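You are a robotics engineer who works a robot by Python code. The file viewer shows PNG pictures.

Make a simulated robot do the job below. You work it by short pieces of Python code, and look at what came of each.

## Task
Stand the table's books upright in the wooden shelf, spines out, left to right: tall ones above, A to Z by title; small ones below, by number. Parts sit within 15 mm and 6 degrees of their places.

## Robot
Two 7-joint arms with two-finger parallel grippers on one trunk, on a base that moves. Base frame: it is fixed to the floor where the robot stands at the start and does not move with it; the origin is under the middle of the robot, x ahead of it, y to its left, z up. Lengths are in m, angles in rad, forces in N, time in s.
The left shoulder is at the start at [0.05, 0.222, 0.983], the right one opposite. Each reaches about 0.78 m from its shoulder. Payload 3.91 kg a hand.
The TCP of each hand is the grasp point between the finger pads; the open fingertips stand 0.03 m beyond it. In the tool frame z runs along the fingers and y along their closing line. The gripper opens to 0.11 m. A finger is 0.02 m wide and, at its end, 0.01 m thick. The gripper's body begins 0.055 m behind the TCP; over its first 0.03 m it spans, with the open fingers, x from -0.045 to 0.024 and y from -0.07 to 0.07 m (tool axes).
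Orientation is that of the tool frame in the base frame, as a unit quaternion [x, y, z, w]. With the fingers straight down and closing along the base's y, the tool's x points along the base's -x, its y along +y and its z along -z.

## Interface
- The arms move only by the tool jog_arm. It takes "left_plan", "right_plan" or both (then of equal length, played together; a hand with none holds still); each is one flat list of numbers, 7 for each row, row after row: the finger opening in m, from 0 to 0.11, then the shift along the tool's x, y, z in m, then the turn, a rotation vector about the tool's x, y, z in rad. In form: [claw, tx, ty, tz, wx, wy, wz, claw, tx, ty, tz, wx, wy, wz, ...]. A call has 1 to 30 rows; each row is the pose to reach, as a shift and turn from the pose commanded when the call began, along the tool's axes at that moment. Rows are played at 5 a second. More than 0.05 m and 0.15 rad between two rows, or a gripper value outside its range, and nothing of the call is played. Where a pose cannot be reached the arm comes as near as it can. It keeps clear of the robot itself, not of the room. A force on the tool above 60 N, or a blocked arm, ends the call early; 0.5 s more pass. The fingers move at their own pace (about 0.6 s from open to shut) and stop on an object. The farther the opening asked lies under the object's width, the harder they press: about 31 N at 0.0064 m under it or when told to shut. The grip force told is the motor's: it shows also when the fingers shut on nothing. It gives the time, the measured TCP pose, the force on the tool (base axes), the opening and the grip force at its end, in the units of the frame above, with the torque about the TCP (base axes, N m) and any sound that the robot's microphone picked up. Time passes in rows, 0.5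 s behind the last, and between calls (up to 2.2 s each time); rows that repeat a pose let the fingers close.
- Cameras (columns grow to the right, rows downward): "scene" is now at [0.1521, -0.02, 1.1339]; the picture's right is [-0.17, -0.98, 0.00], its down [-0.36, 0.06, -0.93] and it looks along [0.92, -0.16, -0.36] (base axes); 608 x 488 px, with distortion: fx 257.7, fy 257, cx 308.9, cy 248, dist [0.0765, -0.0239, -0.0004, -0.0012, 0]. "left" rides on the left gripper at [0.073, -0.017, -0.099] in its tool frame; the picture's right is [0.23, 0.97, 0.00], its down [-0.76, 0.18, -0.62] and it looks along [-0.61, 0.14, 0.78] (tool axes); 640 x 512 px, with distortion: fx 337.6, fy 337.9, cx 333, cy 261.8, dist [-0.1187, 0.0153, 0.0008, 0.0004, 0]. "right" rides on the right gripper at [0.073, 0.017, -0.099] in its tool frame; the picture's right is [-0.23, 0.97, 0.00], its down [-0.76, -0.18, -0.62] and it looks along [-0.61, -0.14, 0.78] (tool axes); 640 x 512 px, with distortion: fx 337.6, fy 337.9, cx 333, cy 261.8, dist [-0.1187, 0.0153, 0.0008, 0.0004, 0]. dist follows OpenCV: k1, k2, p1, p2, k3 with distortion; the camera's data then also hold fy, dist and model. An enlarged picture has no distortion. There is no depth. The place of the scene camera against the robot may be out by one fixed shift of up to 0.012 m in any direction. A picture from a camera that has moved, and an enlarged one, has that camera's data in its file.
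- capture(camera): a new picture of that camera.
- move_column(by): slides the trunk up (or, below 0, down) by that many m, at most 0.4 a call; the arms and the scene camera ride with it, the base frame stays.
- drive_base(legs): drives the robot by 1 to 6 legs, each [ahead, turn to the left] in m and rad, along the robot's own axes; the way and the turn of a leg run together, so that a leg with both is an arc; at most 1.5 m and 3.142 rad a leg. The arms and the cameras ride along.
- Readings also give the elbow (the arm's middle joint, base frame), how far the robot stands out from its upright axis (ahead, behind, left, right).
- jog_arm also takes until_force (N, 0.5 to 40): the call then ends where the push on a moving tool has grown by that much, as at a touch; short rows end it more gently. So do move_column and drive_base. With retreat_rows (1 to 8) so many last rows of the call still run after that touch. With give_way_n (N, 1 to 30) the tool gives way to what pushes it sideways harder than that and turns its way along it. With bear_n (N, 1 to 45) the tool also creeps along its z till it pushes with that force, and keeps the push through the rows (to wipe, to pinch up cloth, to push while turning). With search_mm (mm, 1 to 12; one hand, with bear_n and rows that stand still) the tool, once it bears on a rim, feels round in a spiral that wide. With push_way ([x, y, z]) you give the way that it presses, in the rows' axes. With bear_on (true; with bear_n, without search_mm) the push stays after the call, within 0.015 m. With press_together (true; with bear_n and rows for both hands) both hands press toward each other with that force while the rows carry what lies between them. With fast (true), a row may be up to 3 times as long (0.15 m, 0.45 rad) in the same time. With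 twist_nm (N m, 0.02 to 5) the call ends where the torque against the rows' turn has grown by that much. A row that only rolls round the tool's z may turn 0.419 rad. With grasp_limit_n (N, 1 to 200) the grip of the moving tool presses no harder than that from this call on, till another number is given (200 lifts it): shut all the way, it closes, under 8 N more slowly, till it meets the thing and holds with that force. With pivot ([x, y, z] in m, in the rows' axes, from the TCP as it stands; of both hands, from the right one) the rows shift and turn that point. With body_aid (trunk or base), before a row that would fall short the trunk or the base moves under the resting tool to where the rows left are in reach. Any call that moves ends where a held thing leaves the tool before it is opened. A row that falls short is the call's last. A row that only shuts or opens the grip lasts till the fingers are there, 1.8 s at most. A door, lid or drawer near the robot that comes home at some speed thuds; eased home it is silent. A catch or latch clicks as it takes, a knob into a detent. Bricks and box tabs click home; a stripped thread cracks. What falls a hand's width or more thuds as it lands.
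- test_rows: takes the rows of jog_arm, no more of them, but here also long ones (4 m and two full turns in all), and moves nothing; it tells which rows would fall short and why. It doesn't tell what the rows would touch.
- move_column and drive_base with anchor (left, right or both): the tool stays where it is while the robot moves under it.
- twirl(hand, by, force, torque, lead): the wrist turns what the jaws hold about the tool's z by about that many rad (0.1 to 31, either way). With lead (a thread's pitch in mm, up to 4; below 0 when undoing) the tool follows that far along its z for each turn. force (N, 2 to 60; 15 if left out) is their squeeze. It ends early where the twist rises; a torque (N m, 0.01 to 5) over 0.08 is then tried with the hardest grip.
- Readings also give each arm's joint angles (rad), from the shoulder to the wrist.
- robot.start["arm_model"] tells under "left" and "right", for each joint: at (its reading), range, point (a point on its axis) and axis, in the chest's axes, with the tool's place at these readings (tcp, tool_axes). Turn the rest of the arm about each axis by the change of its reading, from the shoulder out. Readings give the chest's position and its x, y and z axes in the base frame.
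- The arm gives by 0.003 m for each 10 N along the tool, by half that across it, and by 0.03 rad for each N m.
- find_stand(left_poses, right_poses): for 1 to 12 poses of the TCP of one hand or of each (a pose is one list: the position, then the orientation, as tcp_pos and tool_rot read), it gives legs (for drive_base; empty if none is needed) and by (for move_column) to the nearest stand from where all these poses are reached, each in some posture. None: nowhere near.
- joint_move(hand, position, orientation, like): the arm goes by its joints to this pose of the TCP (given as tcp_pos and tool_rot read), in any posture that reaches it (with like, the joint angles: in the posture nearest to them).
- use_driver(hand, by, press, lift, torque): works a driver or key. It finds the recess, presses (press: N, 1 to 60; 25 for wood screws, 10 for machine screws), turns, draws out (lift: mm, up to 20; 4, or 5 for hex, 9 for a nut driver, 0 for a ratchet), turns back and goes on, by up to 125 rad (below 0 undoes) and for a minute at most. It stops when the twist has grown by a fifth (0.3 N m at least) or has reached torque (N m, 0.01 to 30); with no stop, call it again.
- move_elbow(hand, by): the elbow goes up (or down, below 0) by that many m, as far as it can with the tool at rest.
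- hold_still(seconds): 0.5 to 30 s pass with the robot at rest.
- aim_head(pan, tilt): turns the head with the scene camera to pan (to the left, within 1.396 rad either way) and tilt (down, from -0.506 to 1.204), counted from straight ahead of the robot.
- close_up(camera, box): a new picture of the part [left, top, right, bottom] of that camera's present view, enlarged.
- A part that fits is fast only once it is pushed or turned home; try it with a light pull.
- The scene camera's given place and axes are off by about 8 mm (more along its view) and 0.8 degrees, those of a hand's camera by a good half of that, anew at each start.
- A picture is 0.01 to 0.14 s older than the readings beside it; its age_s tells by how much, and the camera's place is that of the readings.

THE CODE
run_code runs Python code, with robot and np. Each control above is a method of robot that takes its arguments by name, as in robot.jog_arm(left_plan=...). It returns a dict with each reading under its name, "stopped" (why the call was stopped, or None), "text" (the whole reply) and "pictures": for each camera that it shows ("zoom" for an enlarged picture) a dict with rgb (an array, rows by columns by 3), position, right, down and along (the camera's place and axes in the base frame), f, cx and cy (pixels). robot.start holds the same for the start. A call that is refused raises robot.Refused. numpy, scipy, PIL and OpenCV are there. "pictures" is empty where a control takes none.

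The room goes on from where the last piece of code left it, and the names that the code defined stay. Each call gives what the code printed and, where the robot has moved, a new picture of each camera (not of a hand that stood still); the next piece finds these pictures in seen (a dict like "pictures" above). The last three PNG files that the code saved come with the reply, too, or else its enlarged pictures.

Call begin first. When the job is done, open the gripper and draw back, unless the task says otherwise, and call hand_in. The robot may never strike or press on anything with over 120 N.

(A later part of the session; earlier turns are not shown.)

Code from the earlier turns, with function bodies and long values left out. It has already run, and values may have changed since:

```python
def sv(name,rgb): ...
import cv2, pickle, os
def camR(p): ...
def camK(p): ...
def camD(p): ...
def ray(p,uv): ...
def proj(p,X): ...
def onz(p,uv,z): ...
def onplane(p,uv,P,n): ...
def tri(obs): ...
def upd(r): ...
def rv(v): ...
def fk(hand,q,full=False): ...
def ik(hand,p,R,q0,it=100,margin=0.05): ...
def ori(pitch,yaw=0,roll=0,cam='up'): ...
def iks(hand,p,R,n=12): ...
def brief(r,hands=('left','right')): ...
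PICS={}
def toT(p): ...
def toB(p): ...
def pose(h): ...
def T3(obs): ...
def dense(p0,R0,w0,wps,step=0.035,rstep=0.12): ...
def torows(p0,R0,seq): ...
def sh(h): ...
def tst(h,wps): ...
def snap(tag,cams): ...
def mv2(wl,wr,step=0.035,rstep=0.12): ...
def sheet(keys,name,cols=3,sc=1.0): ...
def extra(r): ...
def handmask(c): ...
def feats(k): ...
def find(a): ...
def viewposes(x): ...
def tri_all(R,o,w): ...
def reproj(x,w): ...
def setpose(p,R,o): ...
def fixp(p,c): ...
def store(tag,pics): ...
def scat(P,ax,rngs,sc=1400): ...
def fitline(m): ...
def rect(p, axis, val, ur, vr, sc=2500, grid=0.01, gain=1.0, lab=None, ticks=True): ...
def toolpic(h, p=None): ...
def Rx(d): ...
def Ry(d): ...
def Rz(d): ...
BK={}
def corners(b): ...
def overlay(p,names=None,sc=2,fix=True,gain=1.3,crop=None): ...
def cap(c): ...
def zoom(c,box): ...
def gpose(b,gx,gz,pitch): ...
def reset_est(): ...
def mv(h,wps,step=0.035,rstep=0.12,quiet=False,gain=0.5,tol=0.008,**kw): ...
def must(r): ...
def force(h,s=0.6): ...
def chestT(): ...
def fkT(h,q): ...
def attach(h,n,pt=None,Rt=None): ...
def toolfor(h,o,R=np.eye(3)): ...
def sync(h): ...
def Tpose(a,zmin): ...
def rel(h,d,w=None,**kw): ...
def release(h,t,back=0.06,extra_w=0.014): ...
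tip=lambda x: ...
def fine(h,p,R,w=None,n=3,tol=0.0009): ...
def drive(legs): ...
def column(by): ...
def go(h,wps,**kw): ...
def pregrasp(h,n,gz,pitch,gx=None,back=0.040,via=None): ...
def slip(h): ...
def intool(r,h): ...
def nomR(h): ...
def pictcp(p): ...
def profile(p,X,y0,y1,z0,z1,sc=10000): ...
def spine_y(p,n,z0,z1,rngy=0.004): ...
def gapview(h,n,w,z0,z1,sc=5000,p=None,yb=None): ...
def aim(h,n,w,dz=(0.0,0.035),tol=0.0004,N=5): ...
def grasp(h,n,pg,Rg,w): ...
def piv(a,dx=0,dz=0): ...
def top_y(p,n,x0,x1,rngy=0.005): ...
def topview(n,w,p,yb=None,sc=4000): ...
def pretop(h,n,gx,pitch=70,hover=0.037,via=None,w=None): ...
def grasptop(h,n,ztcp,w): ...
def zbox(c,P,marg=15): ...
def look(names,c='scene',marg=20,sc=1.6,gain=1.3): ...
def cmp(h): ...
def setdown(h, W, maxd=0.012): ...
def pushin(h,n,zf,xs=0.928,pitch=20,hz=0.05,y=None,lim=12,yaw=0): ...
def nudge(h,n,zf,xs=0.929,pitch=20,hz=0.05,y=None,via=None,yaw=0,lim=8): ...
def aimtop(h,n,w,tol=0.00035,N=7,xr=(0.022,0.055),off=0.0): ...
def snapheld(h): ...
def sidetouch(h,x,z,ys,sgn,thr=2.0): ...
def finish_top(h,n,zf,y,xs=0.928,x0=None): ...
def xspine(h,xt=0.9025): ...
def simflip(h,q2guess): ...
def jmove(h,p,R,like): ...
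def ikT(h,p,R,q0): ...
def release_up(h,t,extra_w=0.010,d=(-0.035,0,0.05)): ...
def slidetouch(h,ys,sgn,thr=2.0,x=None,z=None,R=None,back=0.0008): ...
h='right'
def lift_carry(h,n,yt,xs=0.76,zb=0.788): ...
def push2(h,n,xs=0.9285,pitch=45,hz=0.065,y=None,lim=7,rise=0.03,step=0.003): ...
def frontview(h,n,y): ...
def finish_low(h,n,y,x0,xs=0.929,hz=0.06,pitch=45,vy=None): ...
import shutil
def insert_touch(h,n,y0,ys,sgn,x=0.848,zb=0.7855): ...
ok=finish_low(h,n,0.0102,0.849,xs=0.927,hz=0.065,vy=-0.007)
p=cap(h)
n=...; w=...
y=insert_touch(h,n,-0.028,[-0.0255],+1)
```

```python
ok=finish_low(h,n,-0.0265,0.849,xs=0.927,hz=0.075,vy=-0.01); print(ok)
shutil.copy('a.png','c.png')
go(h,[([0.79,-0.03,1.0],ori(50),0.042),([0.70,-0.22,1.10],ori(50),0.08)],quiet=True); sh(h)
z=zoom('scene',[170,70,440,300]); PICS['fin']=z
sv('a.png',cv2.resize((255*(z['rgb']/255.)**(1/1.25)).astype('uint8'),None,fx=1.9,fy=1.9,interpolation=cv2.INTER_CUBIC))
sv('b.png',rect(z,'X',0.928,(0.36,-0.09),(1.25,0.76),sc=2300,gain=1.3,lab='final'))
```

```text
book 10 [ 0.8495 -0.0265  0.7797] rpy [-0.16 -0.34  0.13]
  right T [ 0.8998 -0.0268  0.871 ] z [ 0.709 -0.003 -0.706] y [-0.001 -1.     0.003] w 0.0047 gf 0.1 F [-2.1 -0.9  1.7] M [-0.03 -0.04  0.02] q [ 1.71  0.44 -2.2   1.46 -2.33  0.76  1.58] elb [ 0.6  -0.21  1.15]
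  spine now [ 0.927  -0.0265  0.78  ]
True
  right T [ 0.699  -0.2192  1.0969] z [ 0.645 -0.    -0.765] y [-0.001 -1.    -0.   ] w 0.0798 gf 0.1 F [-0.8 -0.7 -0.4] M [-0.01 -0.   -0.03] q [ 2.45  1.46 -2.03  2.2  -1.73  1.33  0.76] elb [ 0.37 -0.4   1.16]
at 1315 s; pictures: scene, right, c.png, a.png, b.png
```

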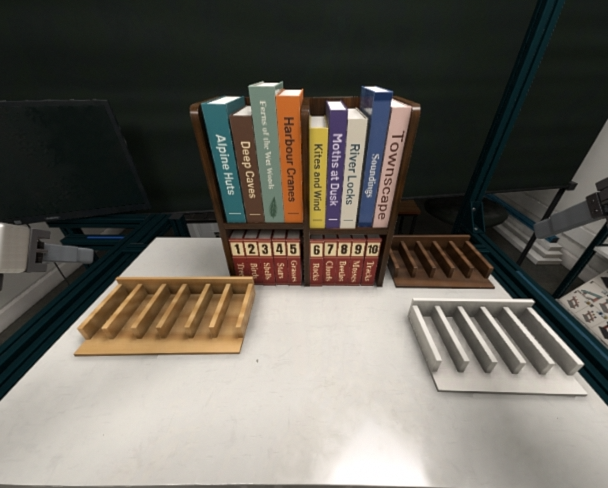

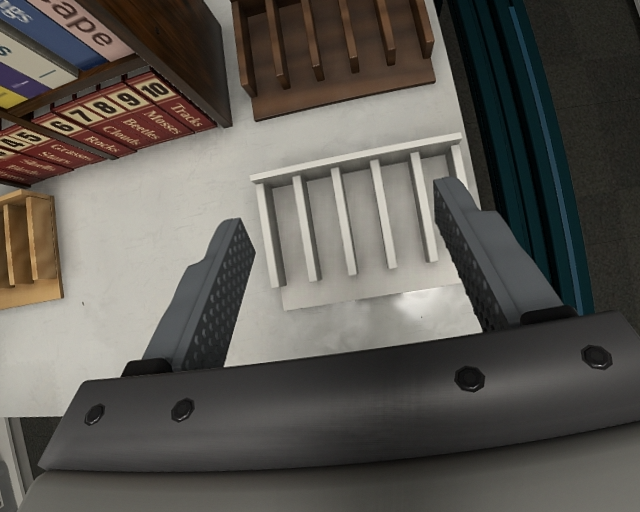

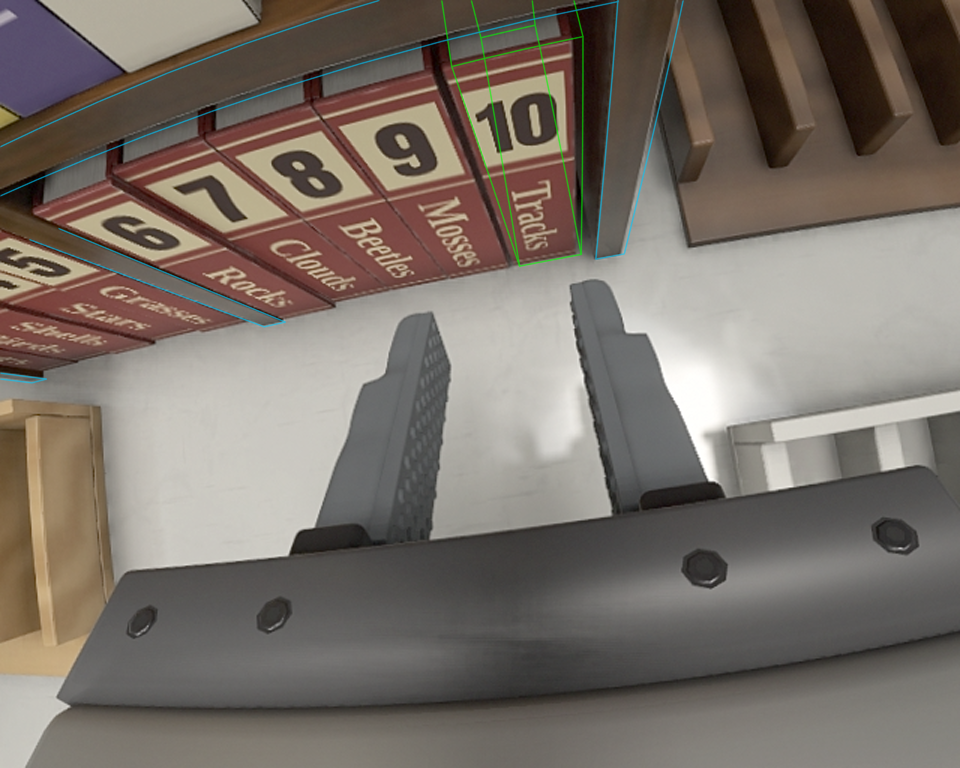

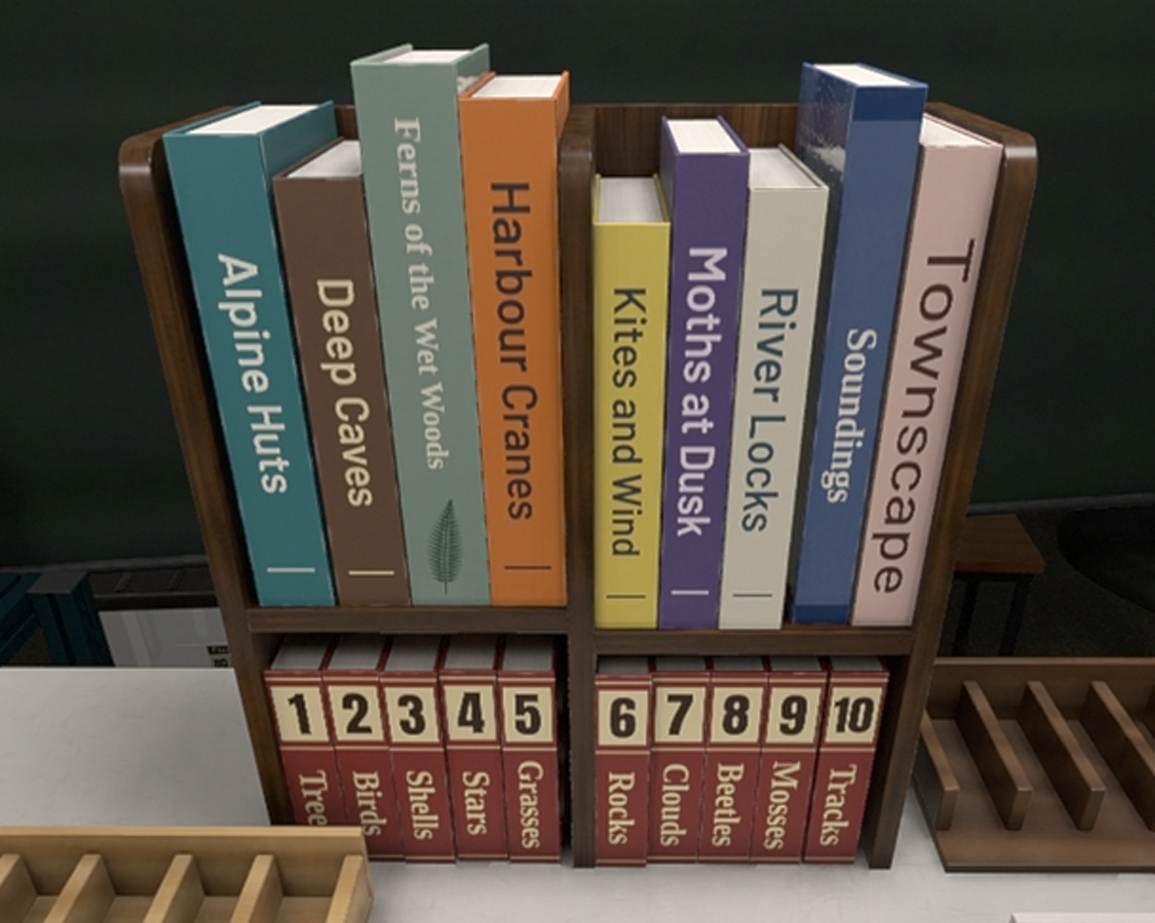

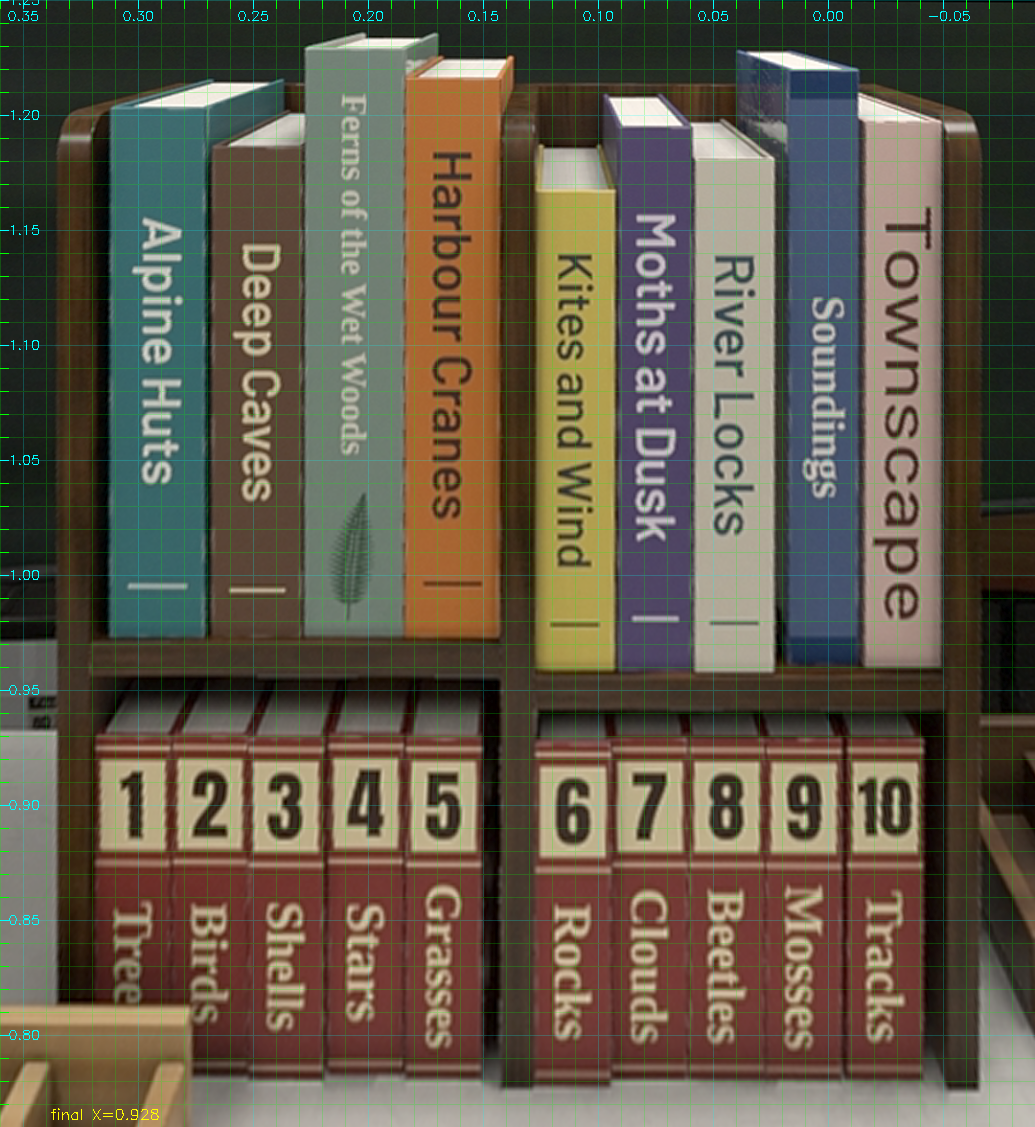

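```python
go('right',[([0.66,-0.27,1.10],ori(50),0.11)],quiet=True)
go('left',[([0.66,0.49,1.08],ori(45),0.11)],quiet=True)
upd(robot.hold_still(seconds=5)); sh('left'); sh('right')
ims=[]
for pan in (0.5,-0.5,0.0):
    upd(robot.aim_head(pan=pan,tilt=0.6)); ims.append(cap('scene')['rgb'])
sv('a.png',cv2.resize(np.hstack(ims[:2]),None,fx=1.3,fy=1.3,interpolation=cv2.INTER_CUBIC))
z=zoom('scene',[170,70,440,300]); sv('b.png',rect(z,'X',0.928,(0.36,-0.09),(1.25,0.76),sc=2000,gain=1.3,lab='final'))
```

```text
left T [0.6611 0.4903 1.0773] z [ 0.709 -0.004 -0.705] y [-0.    -1.     0.006] w 0.11 gf 0.1 F [ 0.2 -0.4  0.3] M [-0.01 -0.01 -0.01] q [ 1.51  1.74 -1.15  2.33  1.37 -1.18 -2.48] elb [0.29 0.64 1.13]
  right T [ 0.6596 -0.271   1.0992] z [ 0.645 -0.002 -0.764] y [-0.002 -1.     0.001] w 0.1096 gf 0.1 F [-0.8  0.3 -0.1] M [0.02 0.02 0.02] q [ 2.48  1.7  -1.94  2.22 -1.69  1.46  0.54] elb [ 0.32 -0.4   1.11]
at 1326 s; pictures: scene, right, left, a.png, b.png
```

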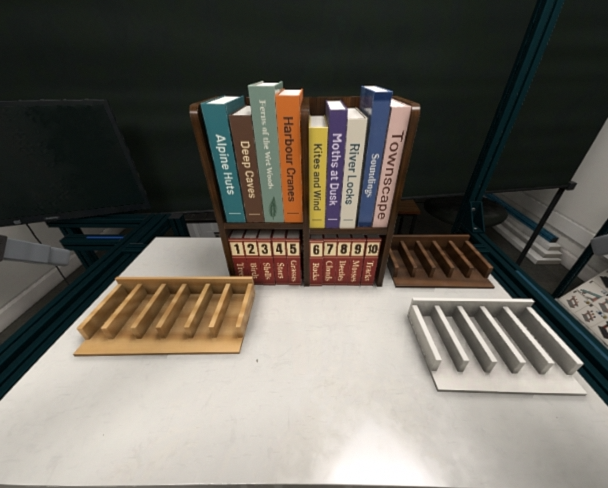

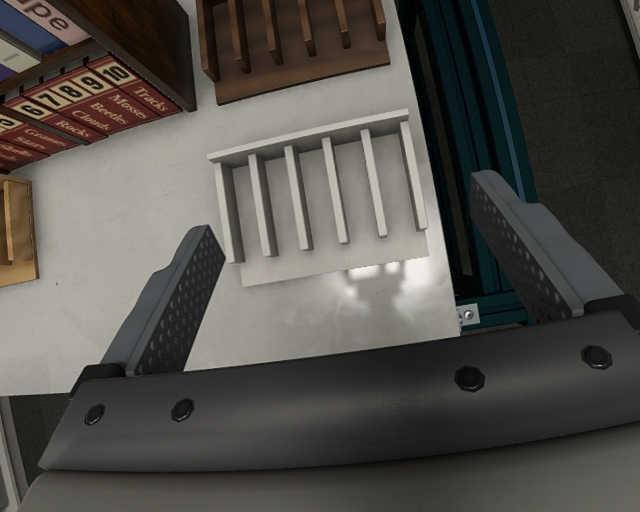

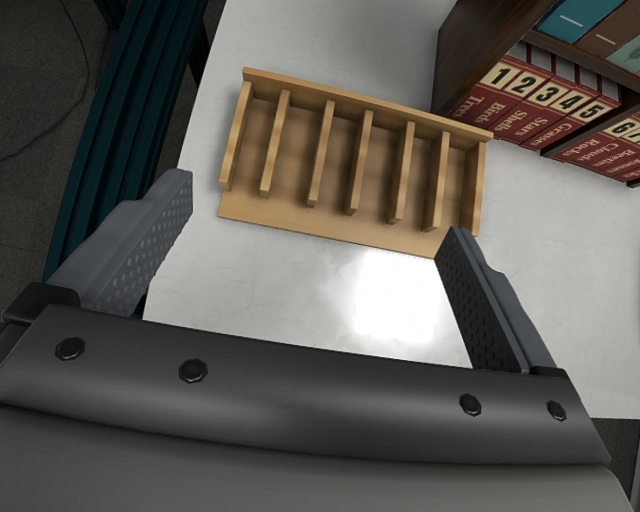

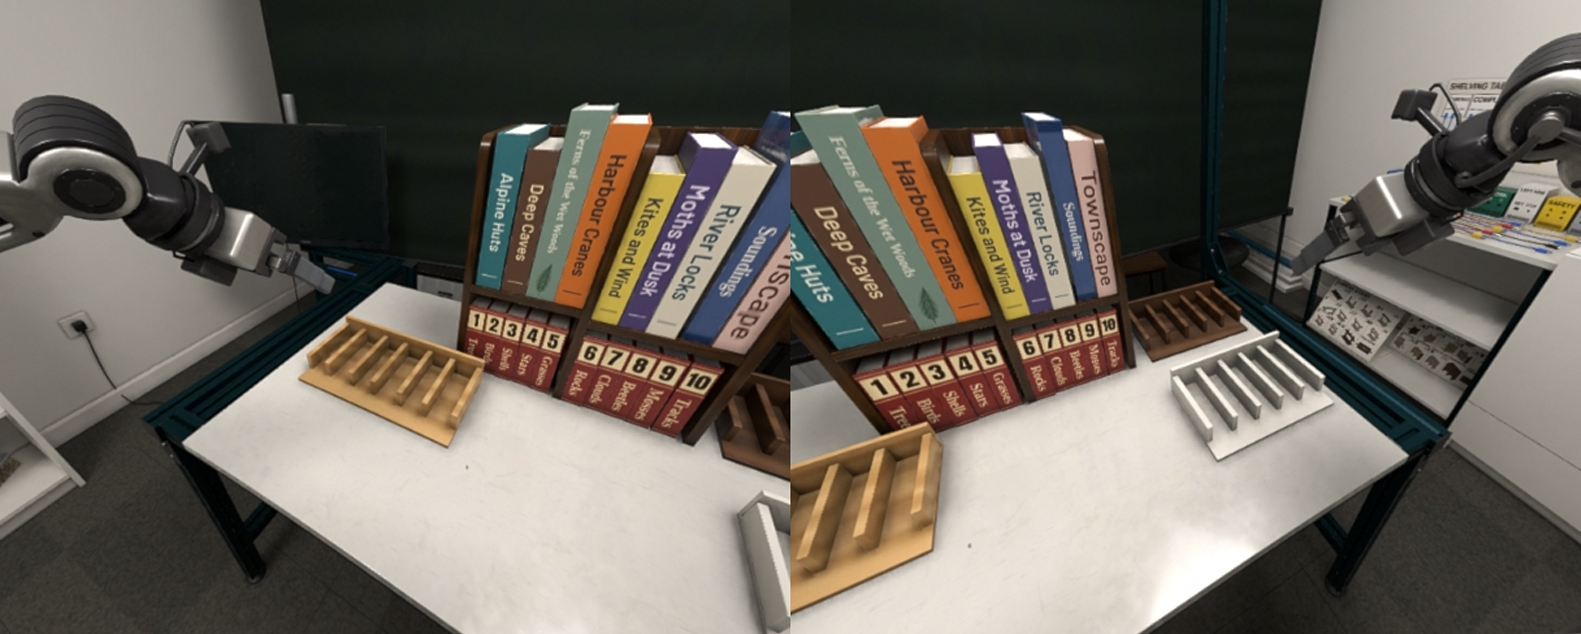

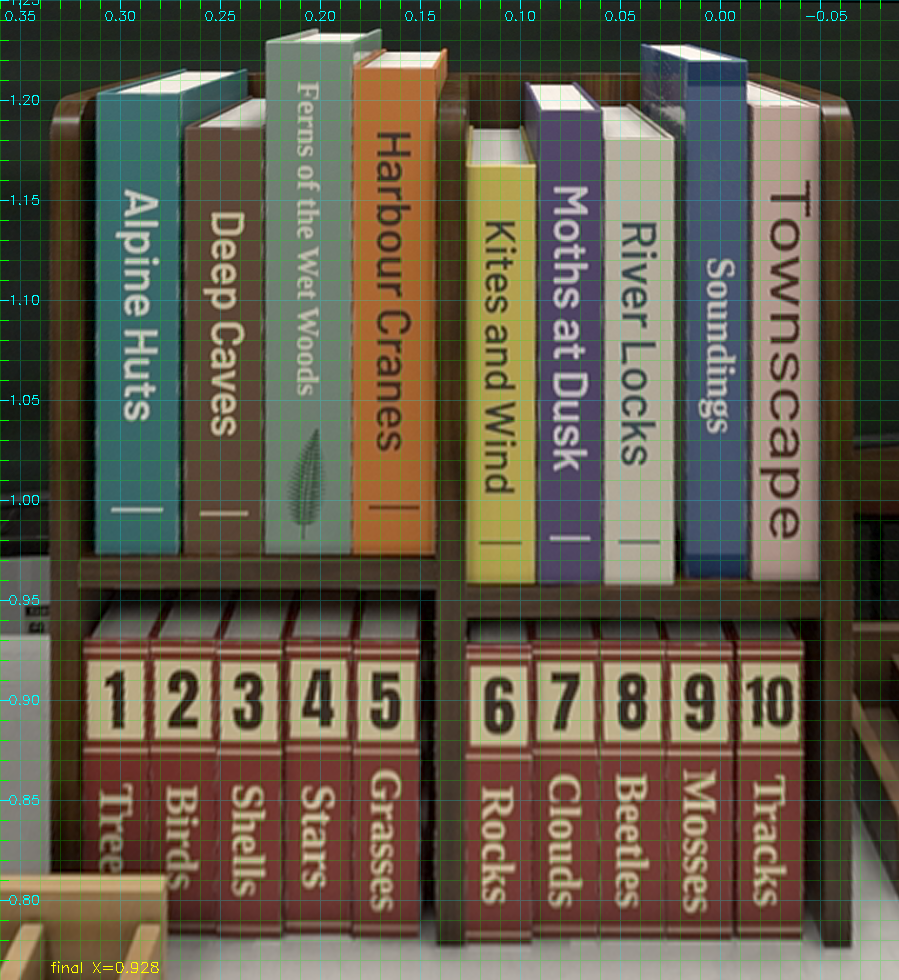

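Request:
hand_in()

```text
Handed in.
```

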